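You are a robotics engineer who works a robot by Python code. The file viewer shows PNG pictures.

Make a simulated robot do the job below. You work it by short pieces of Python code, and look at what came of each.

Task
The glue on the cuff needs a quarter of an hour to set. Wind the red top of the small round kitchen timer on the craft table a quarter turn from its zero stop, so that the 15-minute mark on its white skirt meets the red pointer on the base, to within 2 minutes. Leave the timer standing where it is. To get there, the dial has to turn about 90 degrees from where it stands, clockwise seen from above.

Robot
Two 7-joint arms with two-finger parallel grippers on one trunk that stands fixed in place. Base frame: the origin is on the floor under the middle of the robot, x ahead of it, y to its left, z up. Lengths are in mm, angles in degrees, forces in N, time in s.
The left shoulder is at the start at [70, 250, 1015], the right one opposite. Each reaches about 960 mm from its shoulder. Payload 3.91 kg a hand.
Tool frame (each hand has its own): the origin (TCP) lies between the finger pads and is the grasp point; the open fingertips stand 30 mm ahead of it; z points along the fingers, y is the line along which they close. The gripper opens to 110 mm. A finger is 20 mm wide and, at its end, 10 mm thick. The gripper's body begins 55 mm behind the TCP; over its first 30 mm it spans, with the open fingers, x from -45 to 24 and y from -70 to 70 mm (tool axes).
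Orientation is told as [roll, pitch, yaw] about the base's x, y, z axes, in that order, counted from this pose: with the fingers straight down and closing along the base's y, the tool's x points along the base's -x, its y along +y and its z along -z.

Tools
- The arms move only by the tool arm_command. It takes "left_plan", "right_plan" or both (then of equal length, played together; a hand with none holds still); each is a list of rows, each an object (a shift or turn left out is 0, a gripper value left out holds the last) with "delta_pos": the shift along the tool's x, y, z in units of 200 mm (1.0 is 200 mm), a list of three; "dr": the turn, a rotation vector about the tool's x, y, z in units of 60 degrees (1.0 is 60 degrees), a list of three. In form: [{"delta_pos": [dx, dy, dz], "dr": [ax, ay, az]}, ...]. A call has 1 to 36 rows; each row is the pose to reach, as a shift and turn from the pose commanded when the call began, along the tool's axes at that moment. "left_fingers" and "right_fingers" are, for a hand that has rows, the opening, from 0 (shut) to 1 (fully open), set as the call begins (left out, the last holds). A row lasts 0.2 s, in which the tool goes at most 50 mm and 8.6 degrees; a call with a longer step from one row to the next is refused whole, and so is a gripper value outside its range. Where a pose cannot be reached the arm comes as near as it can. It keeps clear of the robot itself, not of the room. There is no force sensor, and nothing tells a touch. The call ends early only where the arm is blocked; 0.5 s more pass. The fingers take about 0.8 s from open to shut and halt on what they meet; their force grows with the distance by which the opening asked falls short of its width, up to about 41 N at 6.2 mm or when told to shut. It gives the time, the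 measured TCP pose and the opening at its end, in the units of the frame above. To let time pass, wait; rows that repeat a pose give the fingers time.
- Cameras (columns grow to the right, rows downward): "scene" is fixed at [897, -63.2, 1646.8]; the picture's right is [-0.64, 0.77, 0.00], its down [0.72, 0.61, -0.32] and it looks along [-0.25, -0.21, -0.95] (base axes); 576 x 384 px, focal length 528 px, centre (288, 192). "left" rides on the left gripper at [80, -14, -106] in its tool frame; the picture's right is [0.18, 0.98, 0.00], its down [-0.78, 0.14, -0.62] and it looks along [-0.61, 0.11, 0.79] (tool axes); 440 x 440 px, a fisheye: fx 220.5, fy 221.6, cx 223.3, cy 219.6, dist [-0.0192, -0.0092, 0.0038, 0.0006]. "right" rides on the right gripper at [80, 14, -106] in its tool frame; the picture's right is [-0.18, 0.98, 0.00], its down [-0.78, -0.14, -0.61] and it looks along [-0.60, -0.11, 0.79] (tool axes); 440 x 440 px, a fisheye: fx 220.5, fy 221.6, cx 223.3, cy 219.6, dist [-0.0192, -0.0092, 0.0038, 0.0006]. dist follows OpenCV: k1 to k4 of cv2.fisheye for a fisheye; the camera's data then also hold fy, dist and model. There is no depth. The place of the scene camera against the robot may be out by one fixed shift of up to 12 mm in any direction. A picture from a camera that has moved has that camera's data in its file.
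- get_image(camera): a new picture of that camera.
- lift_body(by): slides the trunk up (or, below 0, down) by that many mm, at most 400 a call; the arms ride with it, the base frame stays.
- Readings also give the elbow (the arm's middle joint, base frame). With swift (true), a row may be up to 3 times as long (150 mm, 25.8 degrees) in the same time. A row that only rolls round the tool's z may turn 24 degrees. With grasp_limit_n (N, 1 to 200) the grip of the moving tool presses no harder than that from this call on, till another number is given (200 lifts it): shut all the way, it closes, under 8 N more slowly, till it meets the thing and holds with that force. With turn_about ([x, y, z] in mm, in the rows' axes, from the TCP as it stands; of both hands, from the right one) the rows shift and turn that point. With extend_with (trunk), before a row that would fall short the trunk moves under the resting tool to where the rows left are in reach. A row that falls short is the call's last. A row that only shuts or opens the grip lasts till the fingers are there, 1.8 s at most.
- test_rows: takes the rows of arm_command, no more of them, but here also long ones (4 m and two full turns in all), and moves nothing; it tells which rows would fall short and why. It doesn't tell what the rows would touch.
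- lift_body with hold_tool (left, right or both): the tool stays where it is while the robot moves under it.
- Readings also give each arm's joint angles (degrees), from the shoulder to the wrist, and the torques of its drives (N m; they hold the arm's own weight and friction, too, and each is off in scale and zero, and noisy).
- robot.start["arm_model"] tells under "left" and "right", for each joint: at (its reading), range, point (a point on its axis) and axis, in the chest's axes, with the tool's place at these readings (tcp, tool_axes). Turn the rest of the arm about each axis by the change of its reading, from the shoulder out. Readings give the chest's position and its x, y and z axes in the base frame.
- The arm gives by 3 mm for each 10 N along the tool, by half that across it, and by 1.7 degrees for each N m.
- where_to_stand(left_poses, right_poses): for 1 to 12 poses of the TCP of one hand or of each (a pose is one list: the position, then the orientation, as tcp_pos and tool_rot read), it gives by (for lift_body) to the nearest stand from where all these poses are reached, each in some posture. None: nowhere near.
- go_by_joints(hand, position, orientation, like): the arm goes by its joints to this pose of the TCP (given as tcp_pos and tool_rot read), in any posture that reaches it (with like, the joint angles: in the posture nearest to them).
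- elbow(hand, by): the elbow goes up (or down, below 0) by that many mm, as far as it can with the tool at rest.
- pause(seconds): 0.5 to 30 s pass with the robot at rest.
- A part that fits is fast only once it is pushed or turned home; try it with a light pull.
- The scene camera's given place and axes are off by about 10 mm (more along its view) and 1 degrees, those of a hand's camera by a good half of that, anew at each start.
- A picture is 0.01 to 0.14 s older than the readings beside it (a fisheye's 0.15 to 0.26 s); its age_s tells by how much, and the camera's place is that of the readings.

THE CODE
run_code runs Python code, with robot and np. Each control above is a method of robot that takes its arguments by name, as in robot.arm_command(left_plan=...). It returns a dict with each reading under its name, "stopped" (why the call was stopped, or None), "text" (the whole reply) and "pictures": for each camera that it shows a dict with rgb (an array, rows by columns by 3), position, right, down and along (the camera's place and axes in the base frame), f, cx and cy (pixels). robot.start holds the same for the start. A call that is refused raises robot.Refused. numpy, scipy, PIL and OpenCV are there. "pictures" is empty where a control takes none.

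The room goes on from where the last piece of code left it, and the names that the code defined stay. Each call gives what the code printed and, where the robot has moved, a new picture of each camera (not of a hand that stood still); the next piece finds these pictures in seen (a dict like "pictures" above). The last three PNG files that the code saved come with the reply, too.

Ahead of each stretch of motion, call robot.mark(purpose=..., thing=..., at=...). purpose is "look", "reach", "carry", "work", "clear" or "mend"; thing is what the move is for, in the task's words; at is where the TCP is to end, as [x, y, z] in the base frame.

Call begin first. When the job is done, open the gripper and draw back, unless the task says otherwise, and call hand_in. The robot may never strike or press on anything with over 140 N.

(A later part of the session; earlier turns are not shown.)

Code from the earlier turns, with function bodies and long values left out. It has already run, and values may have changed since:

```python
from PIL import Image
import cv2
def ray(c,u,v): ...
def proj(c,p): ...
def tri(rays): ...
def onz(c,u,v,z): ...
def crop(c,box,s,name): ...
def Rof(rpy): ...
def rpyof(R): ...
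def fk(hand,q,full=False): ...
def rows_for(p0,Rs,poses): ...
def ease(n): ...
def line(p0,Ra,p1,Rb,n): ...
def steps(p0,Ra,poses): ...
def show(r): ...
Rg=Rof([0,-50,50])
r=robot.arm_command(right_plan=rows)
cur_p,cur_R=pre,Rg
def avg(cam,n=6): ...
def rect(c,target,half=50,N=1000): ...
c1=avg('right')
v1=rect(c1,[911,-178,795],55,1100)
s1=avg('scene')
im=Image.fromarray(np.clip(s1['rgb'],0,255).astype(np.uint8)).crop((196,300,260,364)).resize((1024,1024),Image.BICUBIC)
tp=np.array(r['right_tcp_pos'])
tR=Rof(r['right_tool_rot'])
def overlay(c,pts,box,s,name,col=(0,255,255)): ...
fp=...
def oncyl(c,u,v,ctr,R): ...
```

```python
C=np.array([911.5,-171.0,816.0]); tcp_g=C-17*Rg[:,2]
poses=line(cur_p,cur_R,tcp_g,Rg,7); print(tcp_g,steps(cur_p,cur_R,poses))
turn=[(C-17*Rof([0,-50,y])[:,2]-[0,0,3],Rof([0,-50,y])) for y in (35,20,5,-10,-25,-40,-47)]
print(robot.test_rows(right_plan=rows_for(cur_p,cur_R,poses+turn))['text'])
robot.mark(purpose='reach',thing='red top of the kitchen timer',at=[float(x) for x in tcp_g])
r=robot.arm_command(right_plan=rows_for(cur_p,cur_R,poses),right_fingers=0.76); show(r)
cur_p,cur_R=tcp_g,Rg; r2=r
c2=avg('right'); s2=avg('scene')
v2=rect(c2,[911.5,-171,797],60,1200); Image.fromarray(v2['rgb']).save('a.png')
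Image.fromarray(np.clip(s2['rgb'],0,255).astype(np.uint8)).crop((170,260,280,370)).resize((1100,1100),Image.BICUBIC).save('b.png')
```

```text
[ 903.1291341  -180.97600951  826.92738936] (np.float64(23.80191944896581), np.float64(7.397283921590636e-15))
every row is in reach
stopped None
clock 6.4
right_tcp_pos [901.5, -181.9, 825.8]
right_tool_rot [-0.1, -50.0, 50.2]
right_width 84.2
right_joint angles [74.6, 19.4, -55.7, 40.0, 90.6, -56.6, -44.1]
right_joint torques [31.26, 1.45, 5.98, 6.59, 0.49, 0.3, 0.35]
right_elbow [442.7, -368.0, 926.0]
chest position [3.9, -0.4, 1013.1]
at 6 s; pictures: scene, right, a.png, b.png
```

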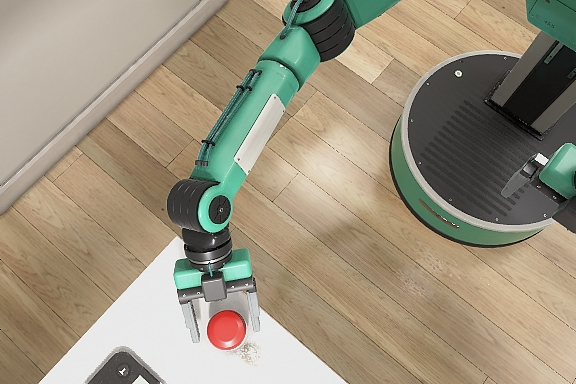

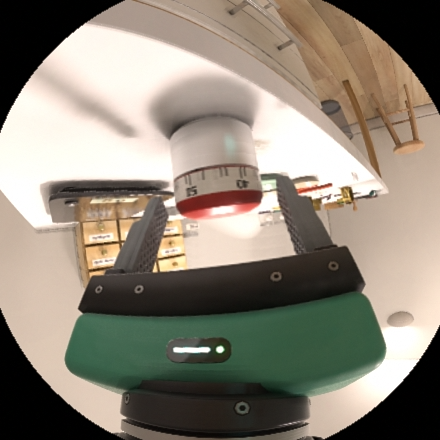

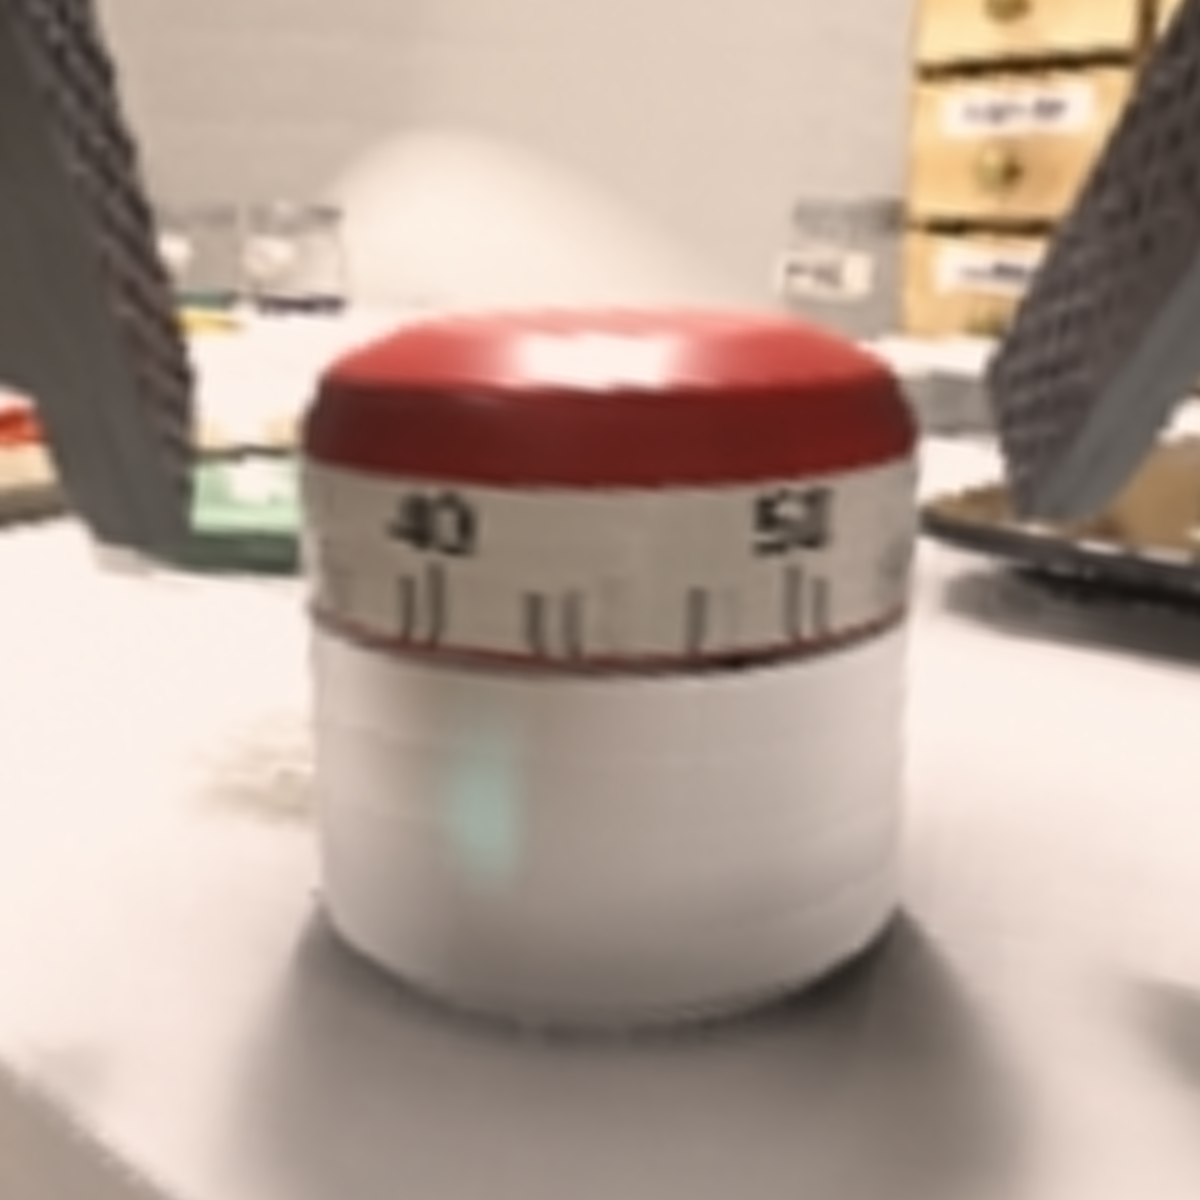

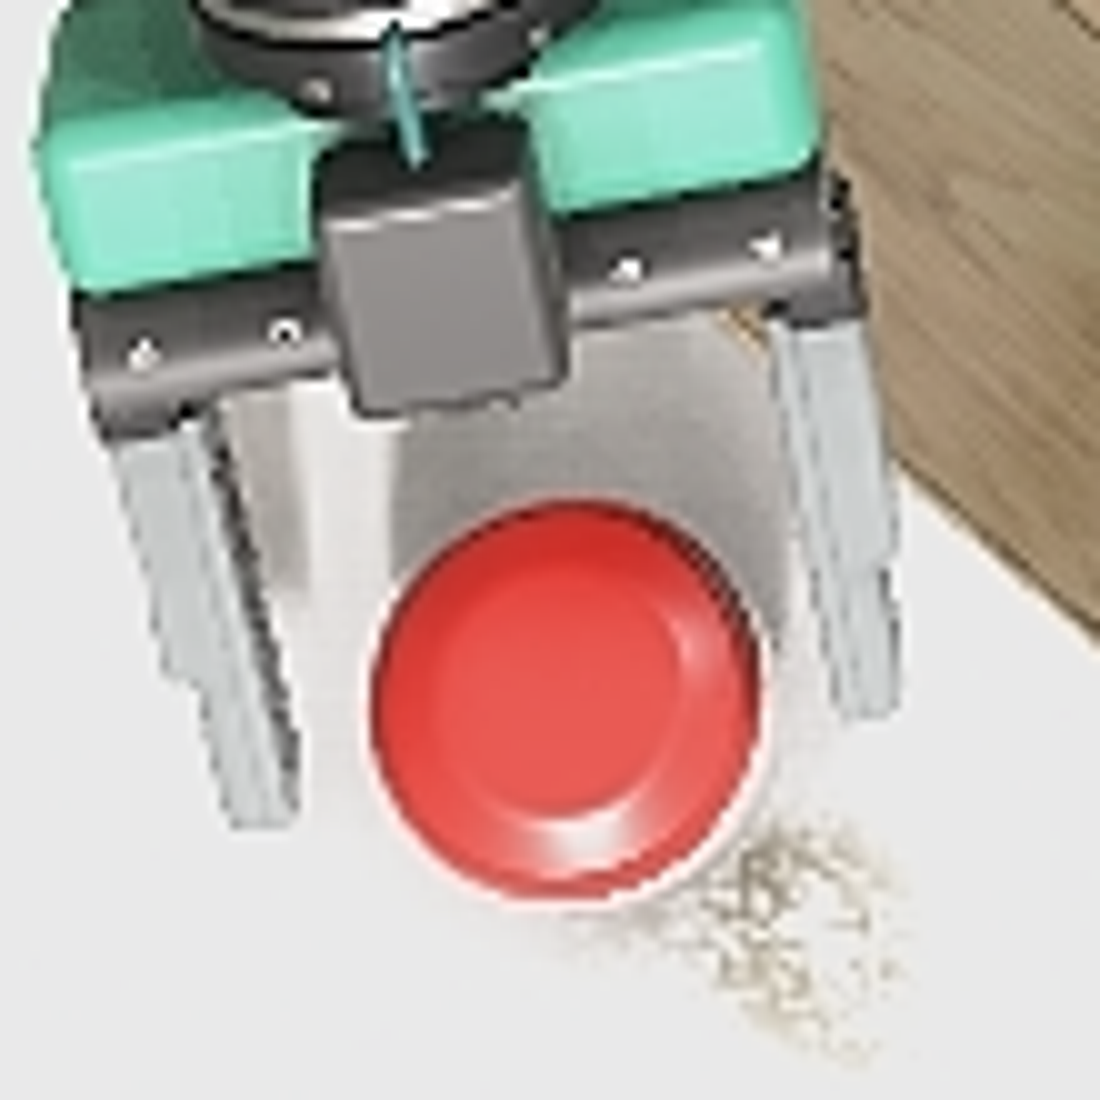

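```python
def edge_pts(c,ctr,z,R):
    pass
# distance from the two hand views (limbs of the red rim)
def limb(v,uL,vL,uR,vR):
    o,a=ray(v,uL,vL);_,b=ray(v,uR,vR)
    a1=np.arctan2(a[1],a[0]);a2=np.arctan2(b[1],b[0])
    return o,(a1+a2)/2,abs(a1-a2)/2
L1=limb(v1,222,350,830,345);L2=limb(v2,302,440,920,435)
print([ (l[0],np.degrees(l[1]),np.degrees(l[2])) for l in (L1,L2)])
for R in (29.5,30,30.5,31):
    print(R,[np.round(l[0][:2]+R/np.sin(l[2])*np.array([np.cos(l[1]),np.sin(l[1])]),1) for l in (L1,L2)])
tp2=np.array(r2['right_tcp_pos']);tR2=Rof(r2['right_tool_rot']);w=r2['right_width']/2
fp=[tp2+tR2@np.array([x,y,z]) for x in (-10,10) for y in (-w,w) for z in (30,20,10,0,-10,-20,-30)]
overlay(v2,fp,(0,0,1200,800),1,'a.png',(0,0,255))
overlay(s2,fp+[np.array([910+30*np.cos(a),-175.8+30*np.sin(a),814]) for a in np.radians(np.arange(0,360,15))],(170,280,280,360),12,'b.png',(0,0,255))
for ctr in (np.array([911.,-173]),np.array([913,-171])):
    print(ctr)
    for n,(u,v) in dict(redtop=(611,388),rim=(611,488),gap=(611,668),bottom=(611,1035),tick40=(436,600),tick50=(795,600)).items():
        print('  ',n,np.round(oncyl(v2,u,v,ctr,30),1))
```

```text
[(array([ 759.9, -334.1,  887.9]), np.float64(46.5229671825201), np.float64(7.687582619889556)), (array([ 804. , -273.6,  833.7]), np.float64(43.25330843879874), np.float64(11.454506144079737))]
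29.5 [array([ 911.6, -174.1]), array([ 912.2, -171.8])]
30 [array([ 914.2, -171.4]), array([ 914. , -170.1])]
30.5 [array([ 916.8, -168.7]), array([ 915.9, -168.4])]
31 [array([ 919.4, -165.9]), array([ 917.7, -166.6])]
[ 911. -173.]
   redtop [ 821.4 -136.8]
   rim [ 813.7 -136.7]
   gap [ 799.2 -136.7]
   bottom [ 766.9 -136.6]
   tick40 [ 803.9 -164.9]
   tick50 [ 803.8 -106.8]
[ 913 -171]
   redtop [ 821.1 -136.6]
   rim [ 813.2 -136.6]
   gap [ 798.4 -136.5]
   bottom [ 765.3 -136.4]
   tick40 [ 803.2 -165.5]
   tick50 [ 803.1 -105.8]
at 6 s; pictures: a.png, b.png
```

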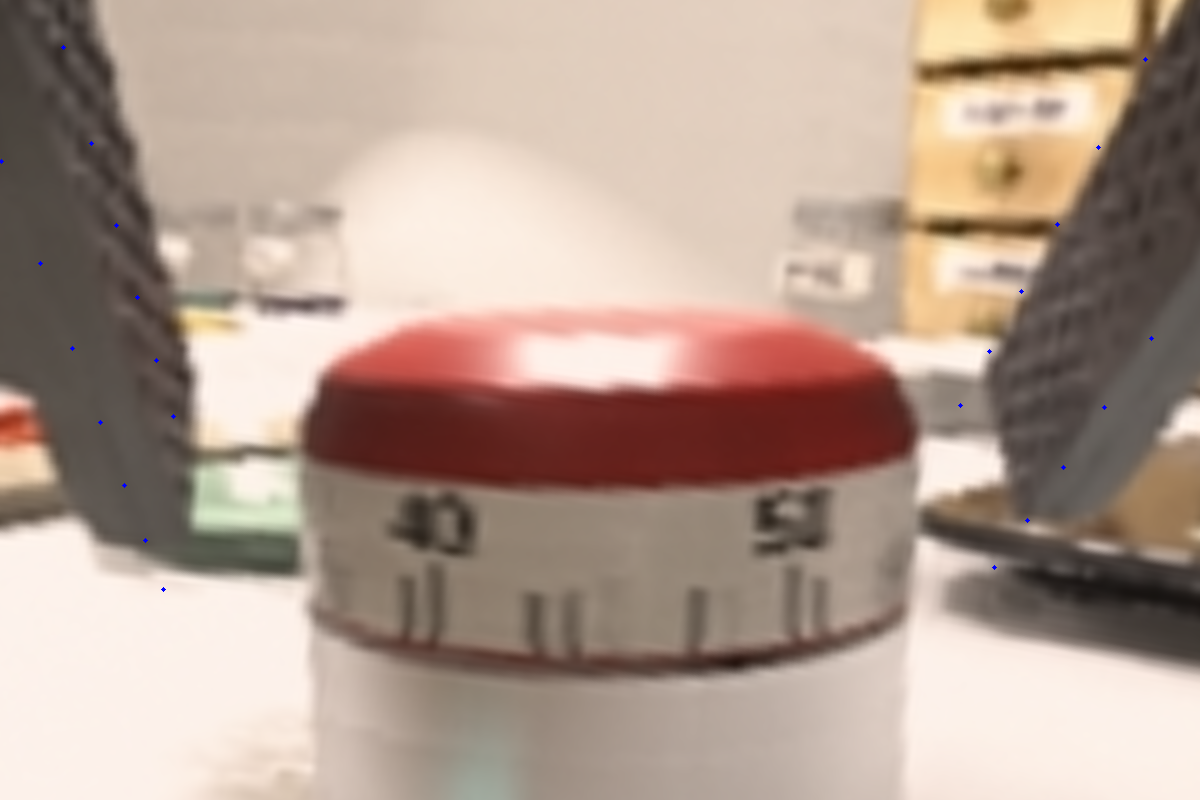

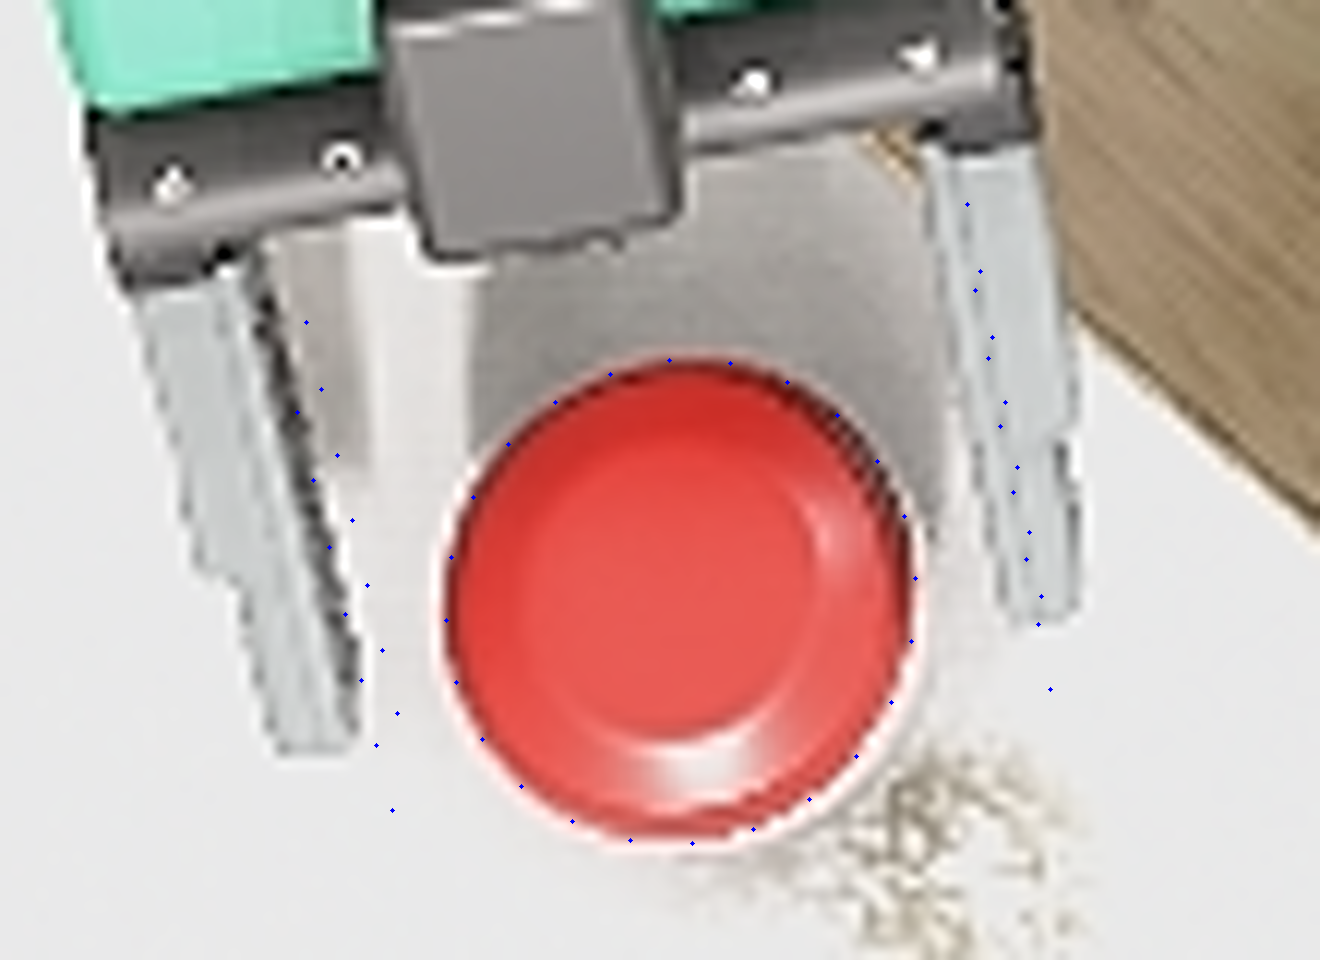

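```python
def unwrap(c,ctr,a0,a1,z0=762,z1=822,R=30,sa=8,sz=12):
    A=np.radians(np.arange(a0*sa,a1*sa)/sa); Z=np.arange(z1*sz,z0*sz,-1)/sz
    AA,ZZ=np.meshgrid(A,Z)
    pts=np.stack([ctr[0]+R*np.cos(AA),ctr[1]+R*np.sin(AA),ZZ],-1)
    uv=proj(c,pts.reshape(-1,3)).reshape(*AA.shape,2).astype(np.float32)
    return cv2.remap(c['rgb'].astype(np.float32),uv[...,0],uv[...,1],cv2.INTER_CUBIC)
c2=avg('right',25)
u=unwrap(c2,(914,-170.1),-210,-62)
Image.fromarray(np.clip(u,0,255).astype(np.uint8)).save('a.png')
g=u.mean(-1); hp=g-cv2.GaussianBlur(g,(0,0),sigmaX=6,sigmaY=25)
Image.fromarray(np.clip(128+hp*18,0,255).astype(np.uint8)).save('b.png')
```

```text
at 6 s; pictures: a.png, b.png
```

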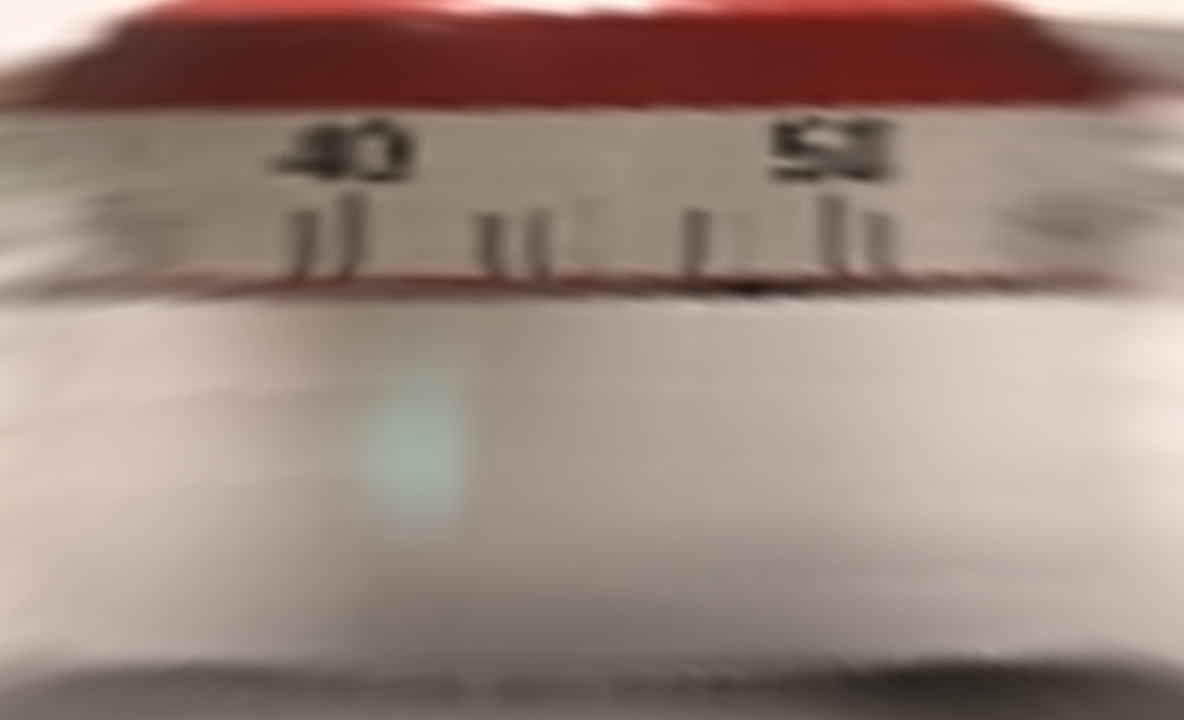

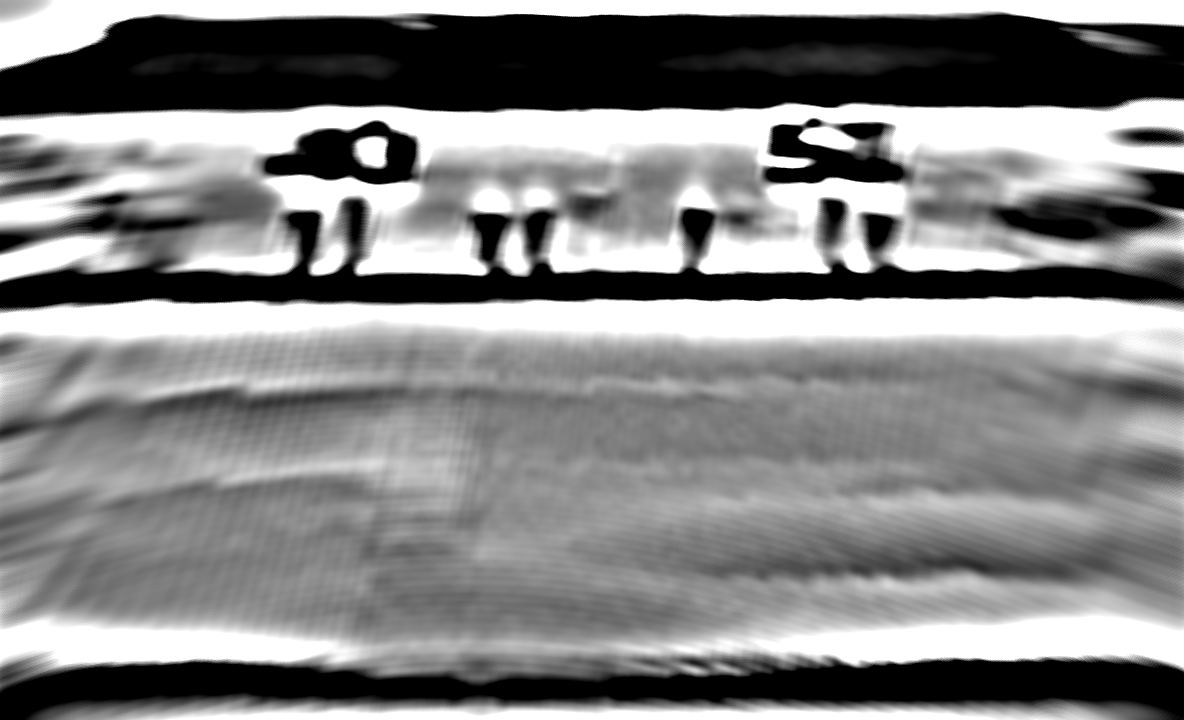

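```python
C=np.array([912.8,-168.2,813.5]); tcp_g=C-17*Rg[:,2]
robot.mark(purpose='reach',thing='red top of the kitchen timer',at=[float(x) for x in tcp_g])
r=robot.arm_command(right_plan=rows_for(cur_p,cur_R,line(cur_p,cur_R,tcp_g,Rg,2))); show(r)
cur_p=tcp_g
print('pad centre',np.array(r['right_tcp_pos'])+17*Rof(r['right_tool_rot'])[:,2])
r=robot.arm_command(right_plan=[{'delta_pos':[0,0,0]}],right_fingers=0.0,grasp_limit_n=25); show(r); r3=r
print('pad centre',np.array(r['right_tcp_pos'])+17*Rof(r['right_tool_rot'])[:,2])
c3=avg('right',20); s3=avg('scene')
v3=rect(c3,[912,-169,797],60,1200); Image.fromarray(v3['rgb']).save('a.png')
Image.fromarray(np.clip(s3['rgb'],0,255).astype(np.uint8)).crop((170,260,280,370)).resize((1100,1100),Image.BICUBIC).save('b.png')
def redc(s):
    im=s['rgb'][295:365,190:265]; m=np.clip((im[...,0]-im[...,1]-20)/60,0,1); 
    mb=(m>0.5).astype(np.uint8); cs,_=cv2.findContours(mb,cv2.RETR_EXTERNAL,cv2.CHAIN_APPROX_NONE); c=max(cs,key=len)
    f=np.zeros_like(mb); cv2.drawContours(f,[cv2.convexHull(c)],-1,1,-1); m=np.maximum(m,cv2.erode(f,np.ones((3,3),np.uint8)))
    Y,X=np.mgrid[295:365,190:265]; u,v=(m*X).sum()/m.sum(),(m*Y).sum()/m.sum(); return np.round(onz(s,u,v,814),1),round(float(m.sum()))
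print(redc(s1),redc(s2),redc(s3))
```

```text
stopped None
clock 7.3
right_tcp_pos [903.5, -178.1, 824.9]
right_tool_rot [0.0, -50.0, 50.2]
right_width 84.2
right_joint angles [74.6, 18.8, -55.6, 39.2, 90.6, -56.4, -44.5]
right_joint torques [31.33, 1.95, 4.98, 6.02, 0.48, 0.26, 0.32]
right_elbow [444.7, -361.9, 922.1]
chest position [3.9, -0.4, 1013.1]
pad centre [ 911.83599213 -168.09483149  813.97261064]
stopped None
clock 8.4
right_tcp_pos [903.3, -176.4, 825.7]
right_tool_rot [-0.4, -49.9, 50.4]
right_width 60.8
right_joint angles [74.7, 18.7, -55.7, 39.1, 90.4, -56.5, -44.5]
right_joint torques [29.43, 2.34, 5.81, 5.61, 0.31, 0.43, 0.21]
right_elbow [446.2, -362.8, 923.9]
chest position [3.9, -0.3, 1013.1]
pad centre [ 911.68009089 -166.45639938  814.75016514]
(array([ 909.9, -176. ,  814. ]), 1269) (array([ 910.4, -175.9,  814. ]), 1244) (array([ 910.1, -175.2,  814. ]), 1224)
at 8 s; pictures: scene, right, a.png, b.png
```

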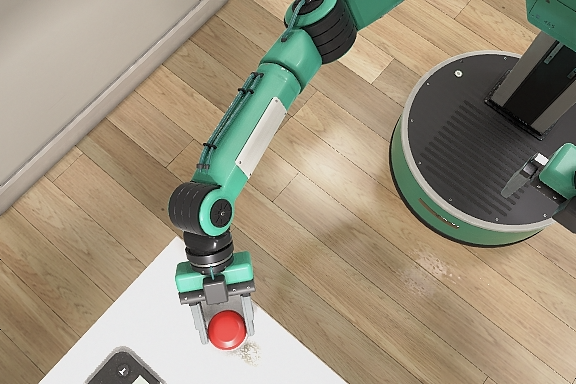

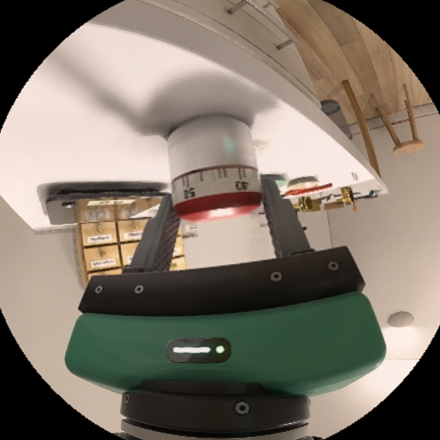

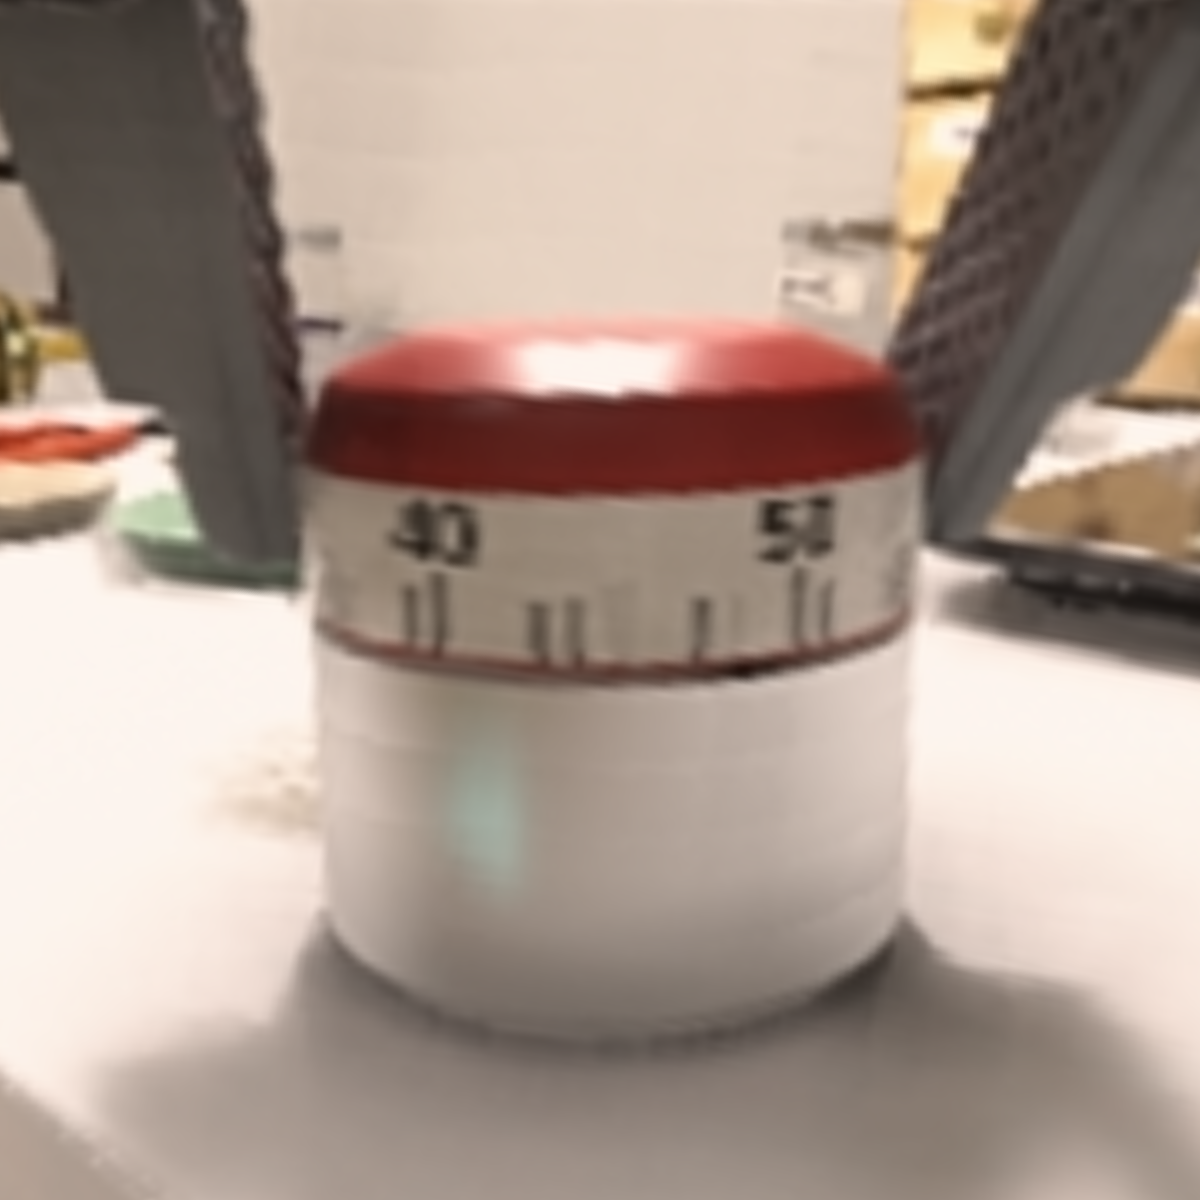

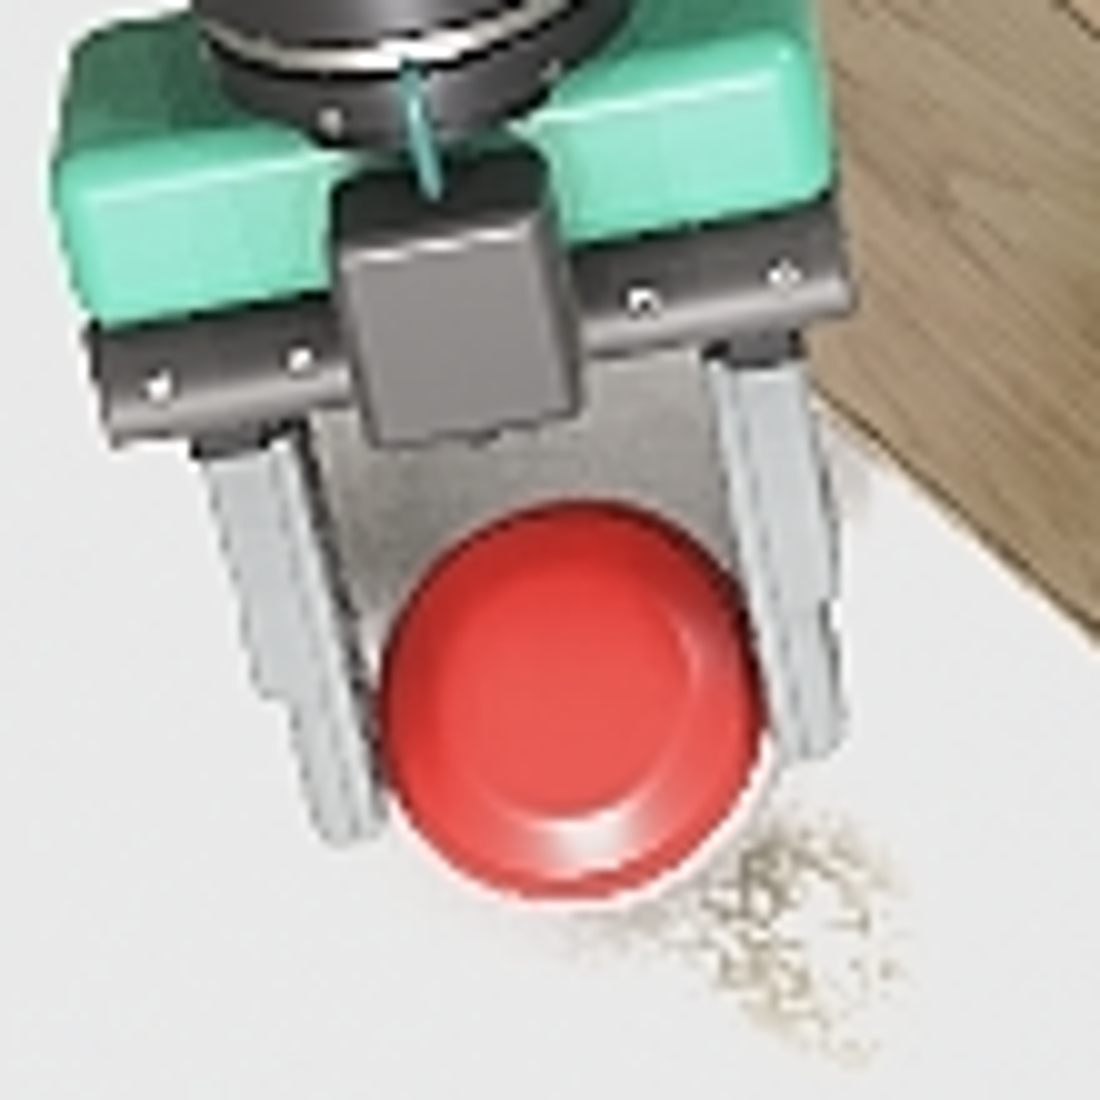

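```python
def tpose(Cc,y):
    R=Rof([0,-50,y]); return Cc-17*R[:,2],R
Cp=np.array([912.7,-167.4,812.0])
ys=[49.5,46,40,34,30,28]
poses=[tpose(Cp,y) for y in ys]
print(steps(cur_p,cur_R,poses))
robot.mark(purpose='work',thing='red top of the kitchen timer',at=[float(x) for x in tpose(Cp,-41)[0]])
r=robot.arm_command(right_plan=rows_for(cur_p,cur_R,poses)); show(r); r4=r
cur_p,cur_R=poses[-1]
print('pad centre',np.array(r['right_tcp_pos'])+17*Rof(r['right_tool_rot'])[:,2])
c4=avg('right',25); s4=avg('scene')
v4=rect(c4,[912,-169,797],60,1200); Image.fromarray(v4['rgb']).save('a.png')
def axis_from(c,v,Rr=30):
    pass
def hp_img(u):
    g=u.mean(-1); hp=g-cv2.GaussianBlur(g,(0,0),sigmaX=6,sigmaY=25); return np.clip(128+hp*18,0,255).astype(np.uint8)
def ctr_of(rr,off):  # axis as the hand camera sees it, carried with the hand
    return (np.array(rr['right_tcp_pos'])+Rof(rr['right_tool_rot'])@off)[:2]
off=Rof(r3['right_tool_rot']).T@(np.array([914,-169.6,814])-np.array(r3['right_tcp_pos']))
u3=unwrap(c3,ctr_of(r3,off),-230,-70,sa=7,sz=8);u4=unwrap(c4,ctr_of(r4,off),-230,-70,sa=7,sz=8)
Image.fromarray(np.clip(np.vstack([u3,u4]),0,255).astype(np.uint8)).save('b.png')
Image.fromarray(np.vstack([hp_img(u3),hp_img(u4)])).save('c.png')
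print(redc(s4))
```

```text
(np.float64(1.7457801051238397), np.float64(6.000000000000004))
stopped None
clock 9.9
right_tcp_pos [899.4, -174.2, 824.7]
right_tool_rot [0.2, -50.1, 28.1]
right_width 60.8
right_joint angles [74.1, 24.0, -66.0, 55.7, 68.9, -45.3, -0.9]
right_joint torques [26.91, 1.53, 6.44, 4.85, 0.31, 0.39, 0.34]
right_elbow [432.7, -395.9, 921.0]
chest position [5.0, -0.9, 1016.6]
pad centre [ 910.87650841 -168.00484475  813.7954227 ]
(array([ 909., -175.,  814.]), 1213)
at 10 s; pictures: scene, right, a.png, b.png, c.png
```

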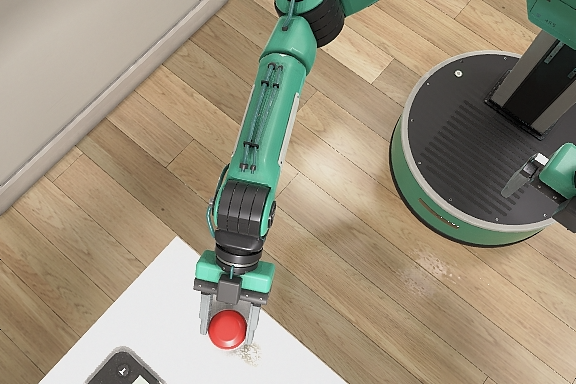

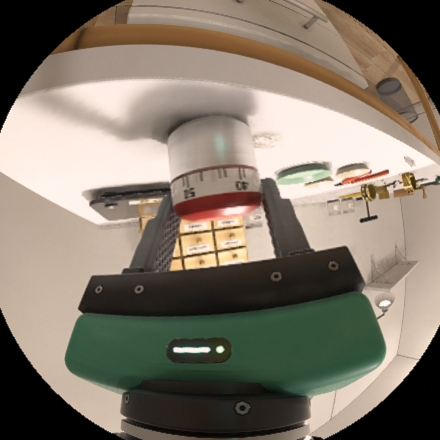

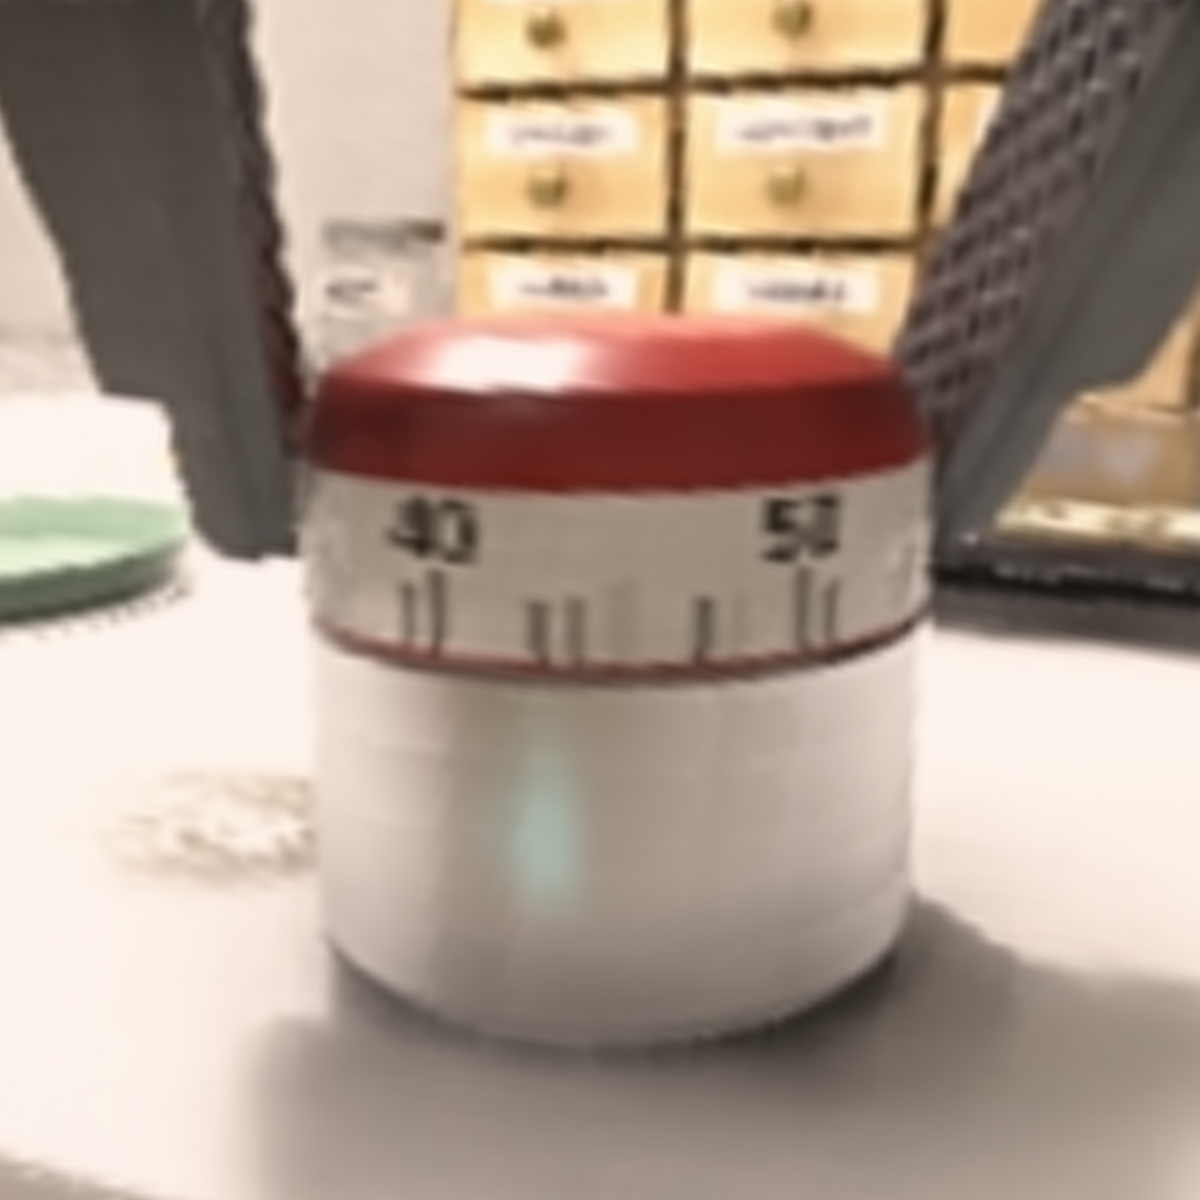

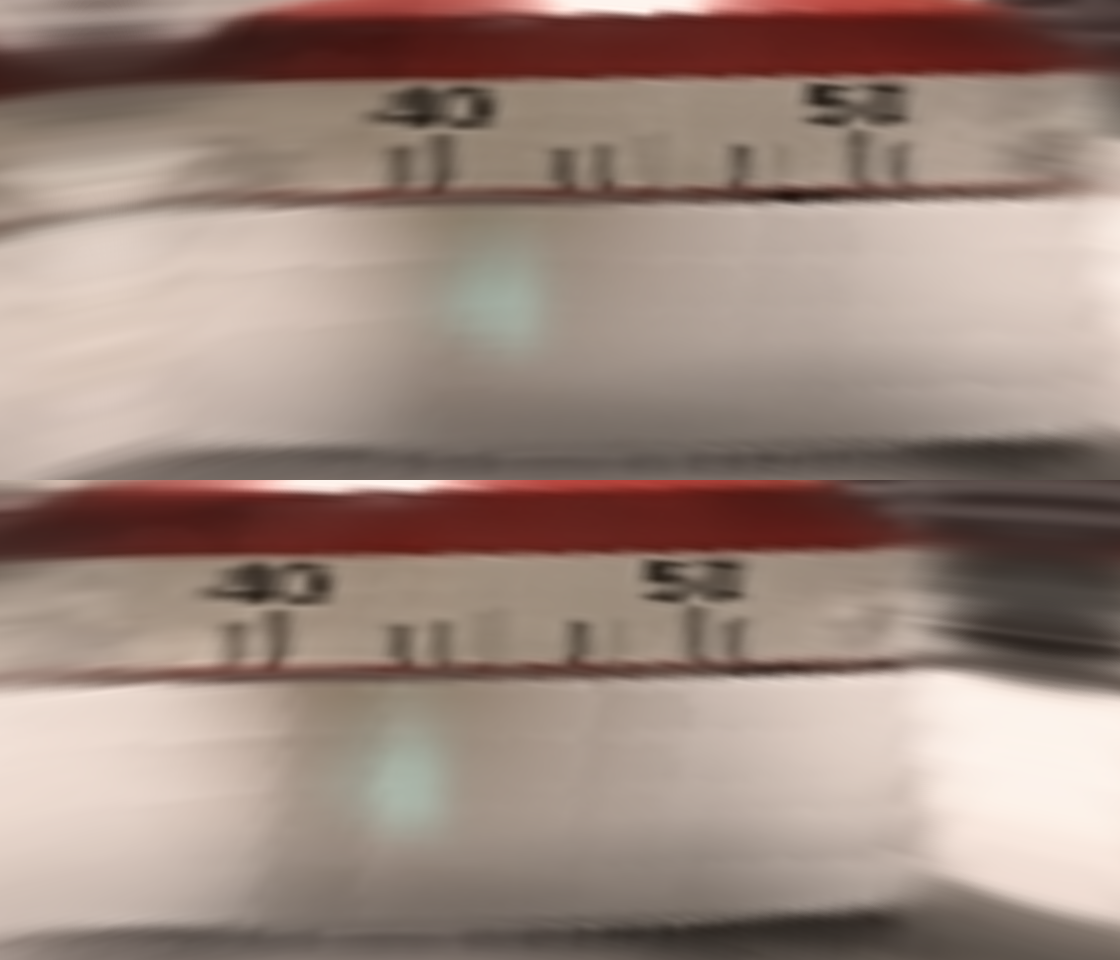

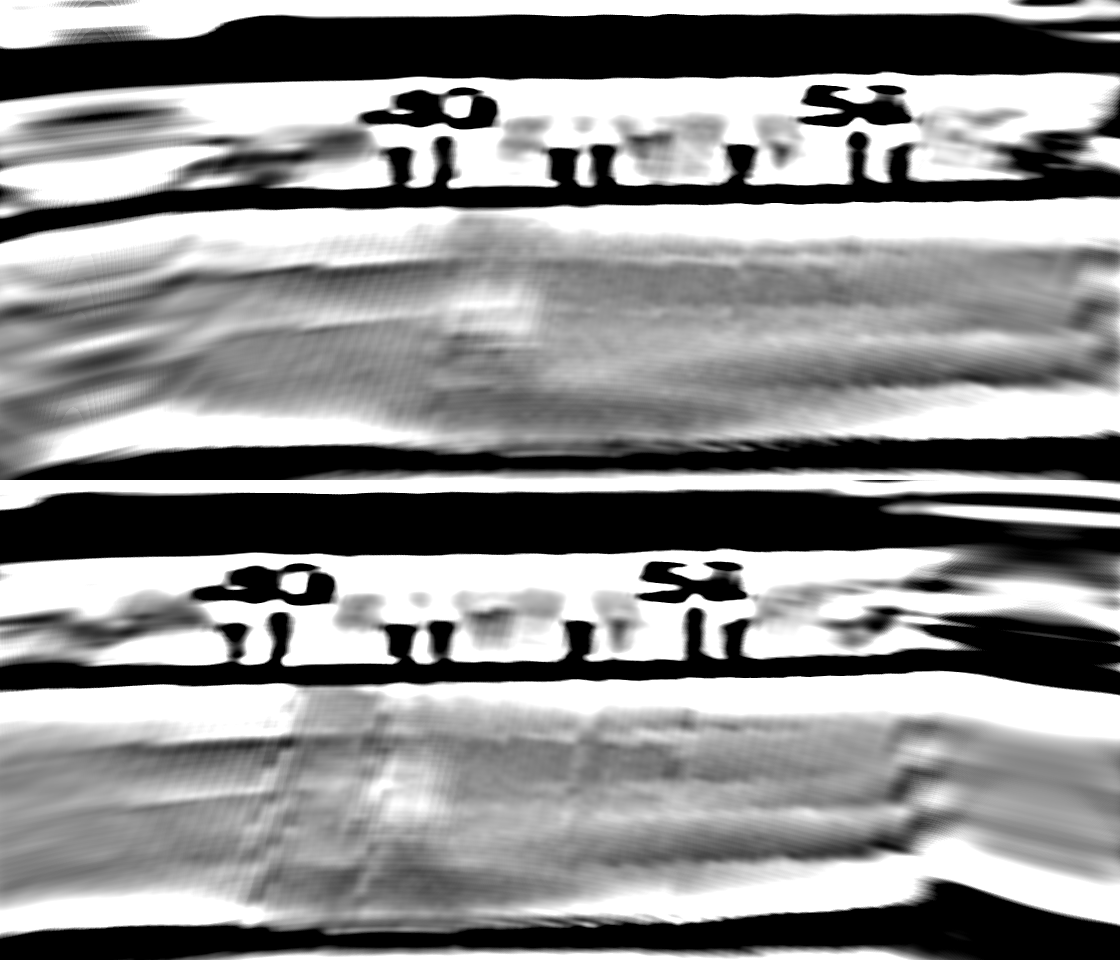

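```python
def vhp(c,box=(160,108,268,180),s=10):
    g=c['rgb'].mean(-1); g=np.log(g+5)
    h=g-cv2.GaussianBlur(g,(0,0),sigmaX=0.01,sigmaY=1.3)
    h=cv2.GaussianBlur(h,(0,0),sigmaX=0.8,sigmaY=0.01)
    h=h[box[1]:box[3],box[0]:box[2]][::-1,::-1]
    return cv2.resize(np.clip(128+h*9000,0,255).astype(np.uint8),None,fx=s,fy=s,interpolation=cv2.INTER_CUBIC)
c4=avg('right',40)
Image.fromarray(vhp(c2)).save('a.png');Image.fromarray(vhp(c3)).save('b.png');Image.fromarray(vhp(c4)).save('c.png')
```

```text
at 10 s; pictures: a.png, b.png, c.png
```

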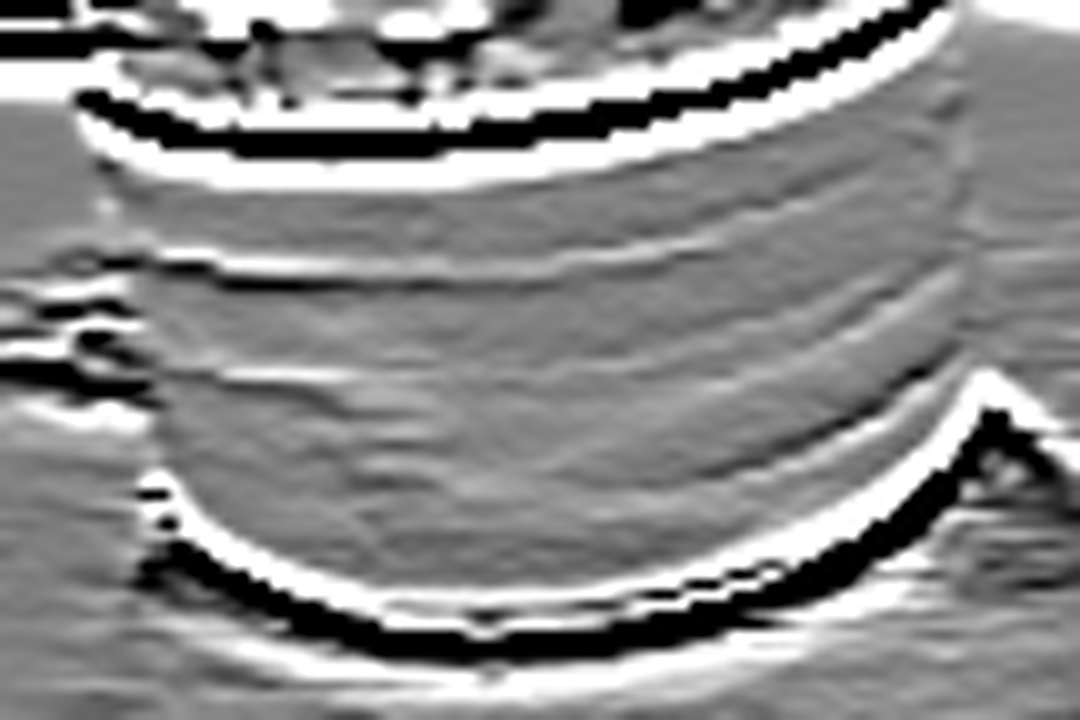

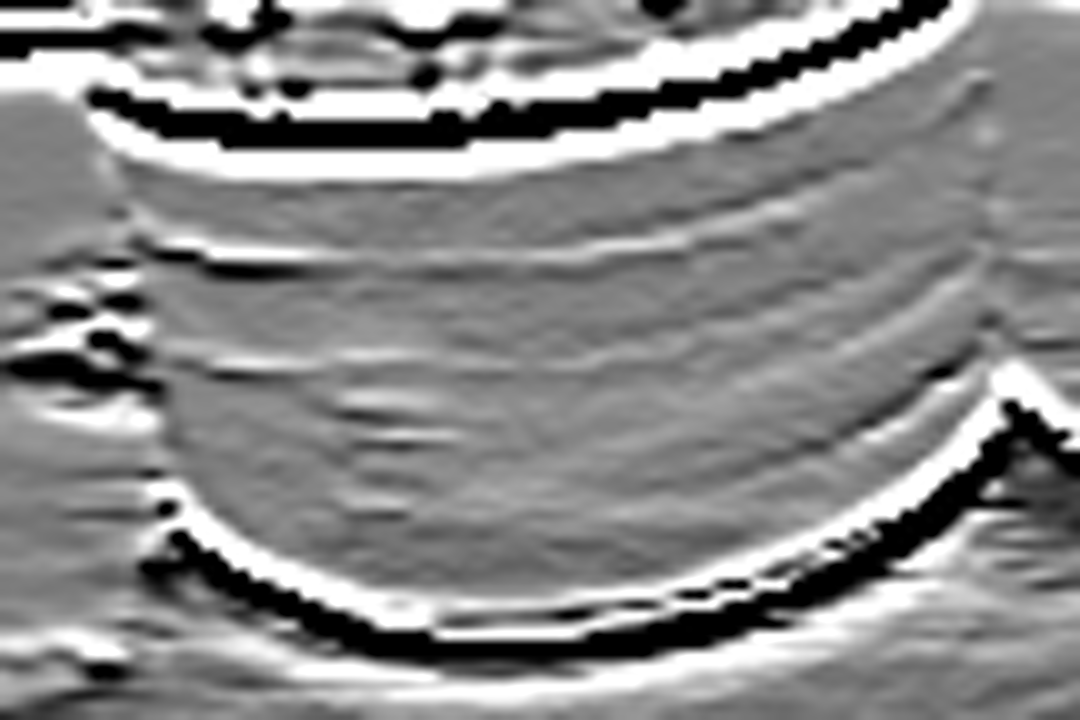

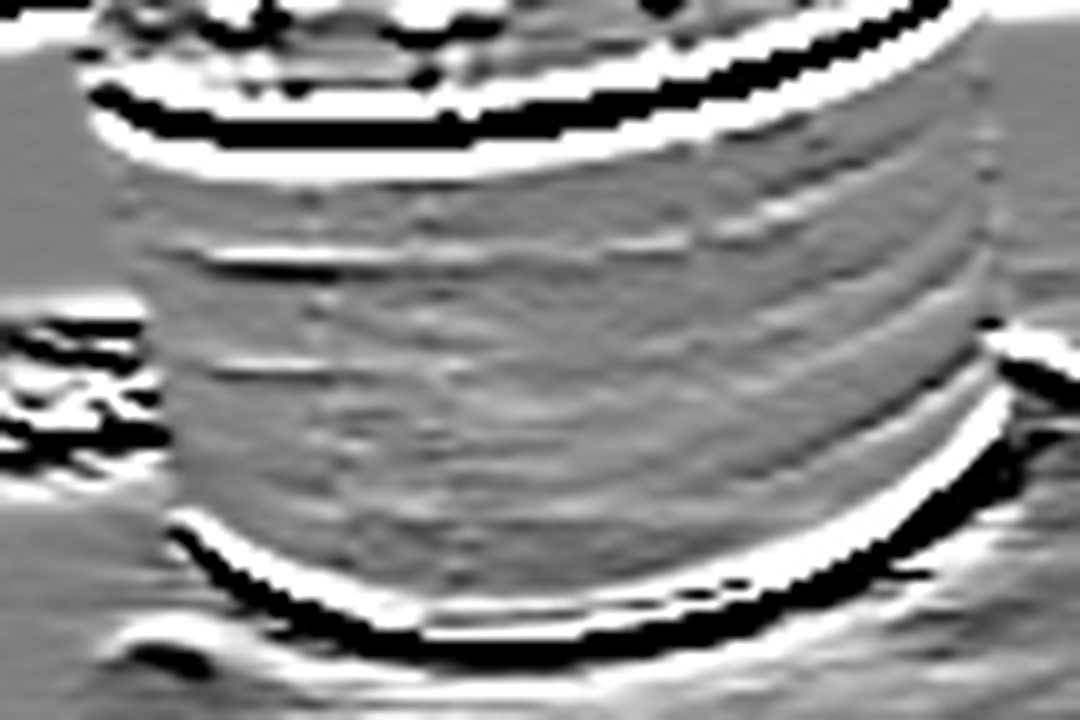

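```python
Cp=np.array([912.7,-167.4,810.7])
ys=[27.5]+list(27.5+(-40.5-27.5)*ease(16))
poses=[tpose(Cp,y) for y in ys]
print(steps(cur_p,cur_R,poses))
rows=rows_for(cur_p,cur_R,poses)
print(robot.test_rows(right_plan=rows)['text'])
robot.mark(purpose='work',thing='red top of the kitchen timer',at=[float(x) for x in poses[-1][0]])
r=robot.arm_command(right_plan=rows); show(r); r5=r
cur_p,cur_R=poses[-1]
print('pad centre',np.array(r['right_tcp_pos'])+17*Rof(r['right_tool_rot'])[:,2])
c5=avg('right',25); s5=avg('scene')
v5=rect(c5,[912,-169,797],60,1200); Image.fromarray(v5['rgb']).save('a.png')
Image.fromarray(vhp(c5)).save('b.png')
Image.fromarray(np.clip(s5['rgb'],0,255).astype(np.uint8)).crop((180,270,300,384)).resize((1080,1026),Image.BICUBIC).save('c.png')
print(redc(s5))
```

```text
(np.float64(1.7178107362728745), np.float64(7.563284218575072))
every row is in reach
stopped None
clock 13.6
right_tcp_pos [900.5, -157.3, 824.7]
right_tool_rot [0.2, -50.6, -40.4]
right_width 60.8
right_joint angles [79.3, 2.7, -72.7, 37.7, 21.1, -78.0, 78.3]
right_joint torques [26.87, 0.43, 3.89, 4.05, 0.07, -0.22, 0.49]
right_elbow [461.1, -248.2, 944.0]
chest position [3.8, 0.4, 1014.6]
pad centre [ 910.54232489 -165.76876575  813.90964701]
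(array([ 909.6, -174.7,  814. ]), 1158)
at 14 s; pictures: scene, right, a.png, b.png, c.png
```

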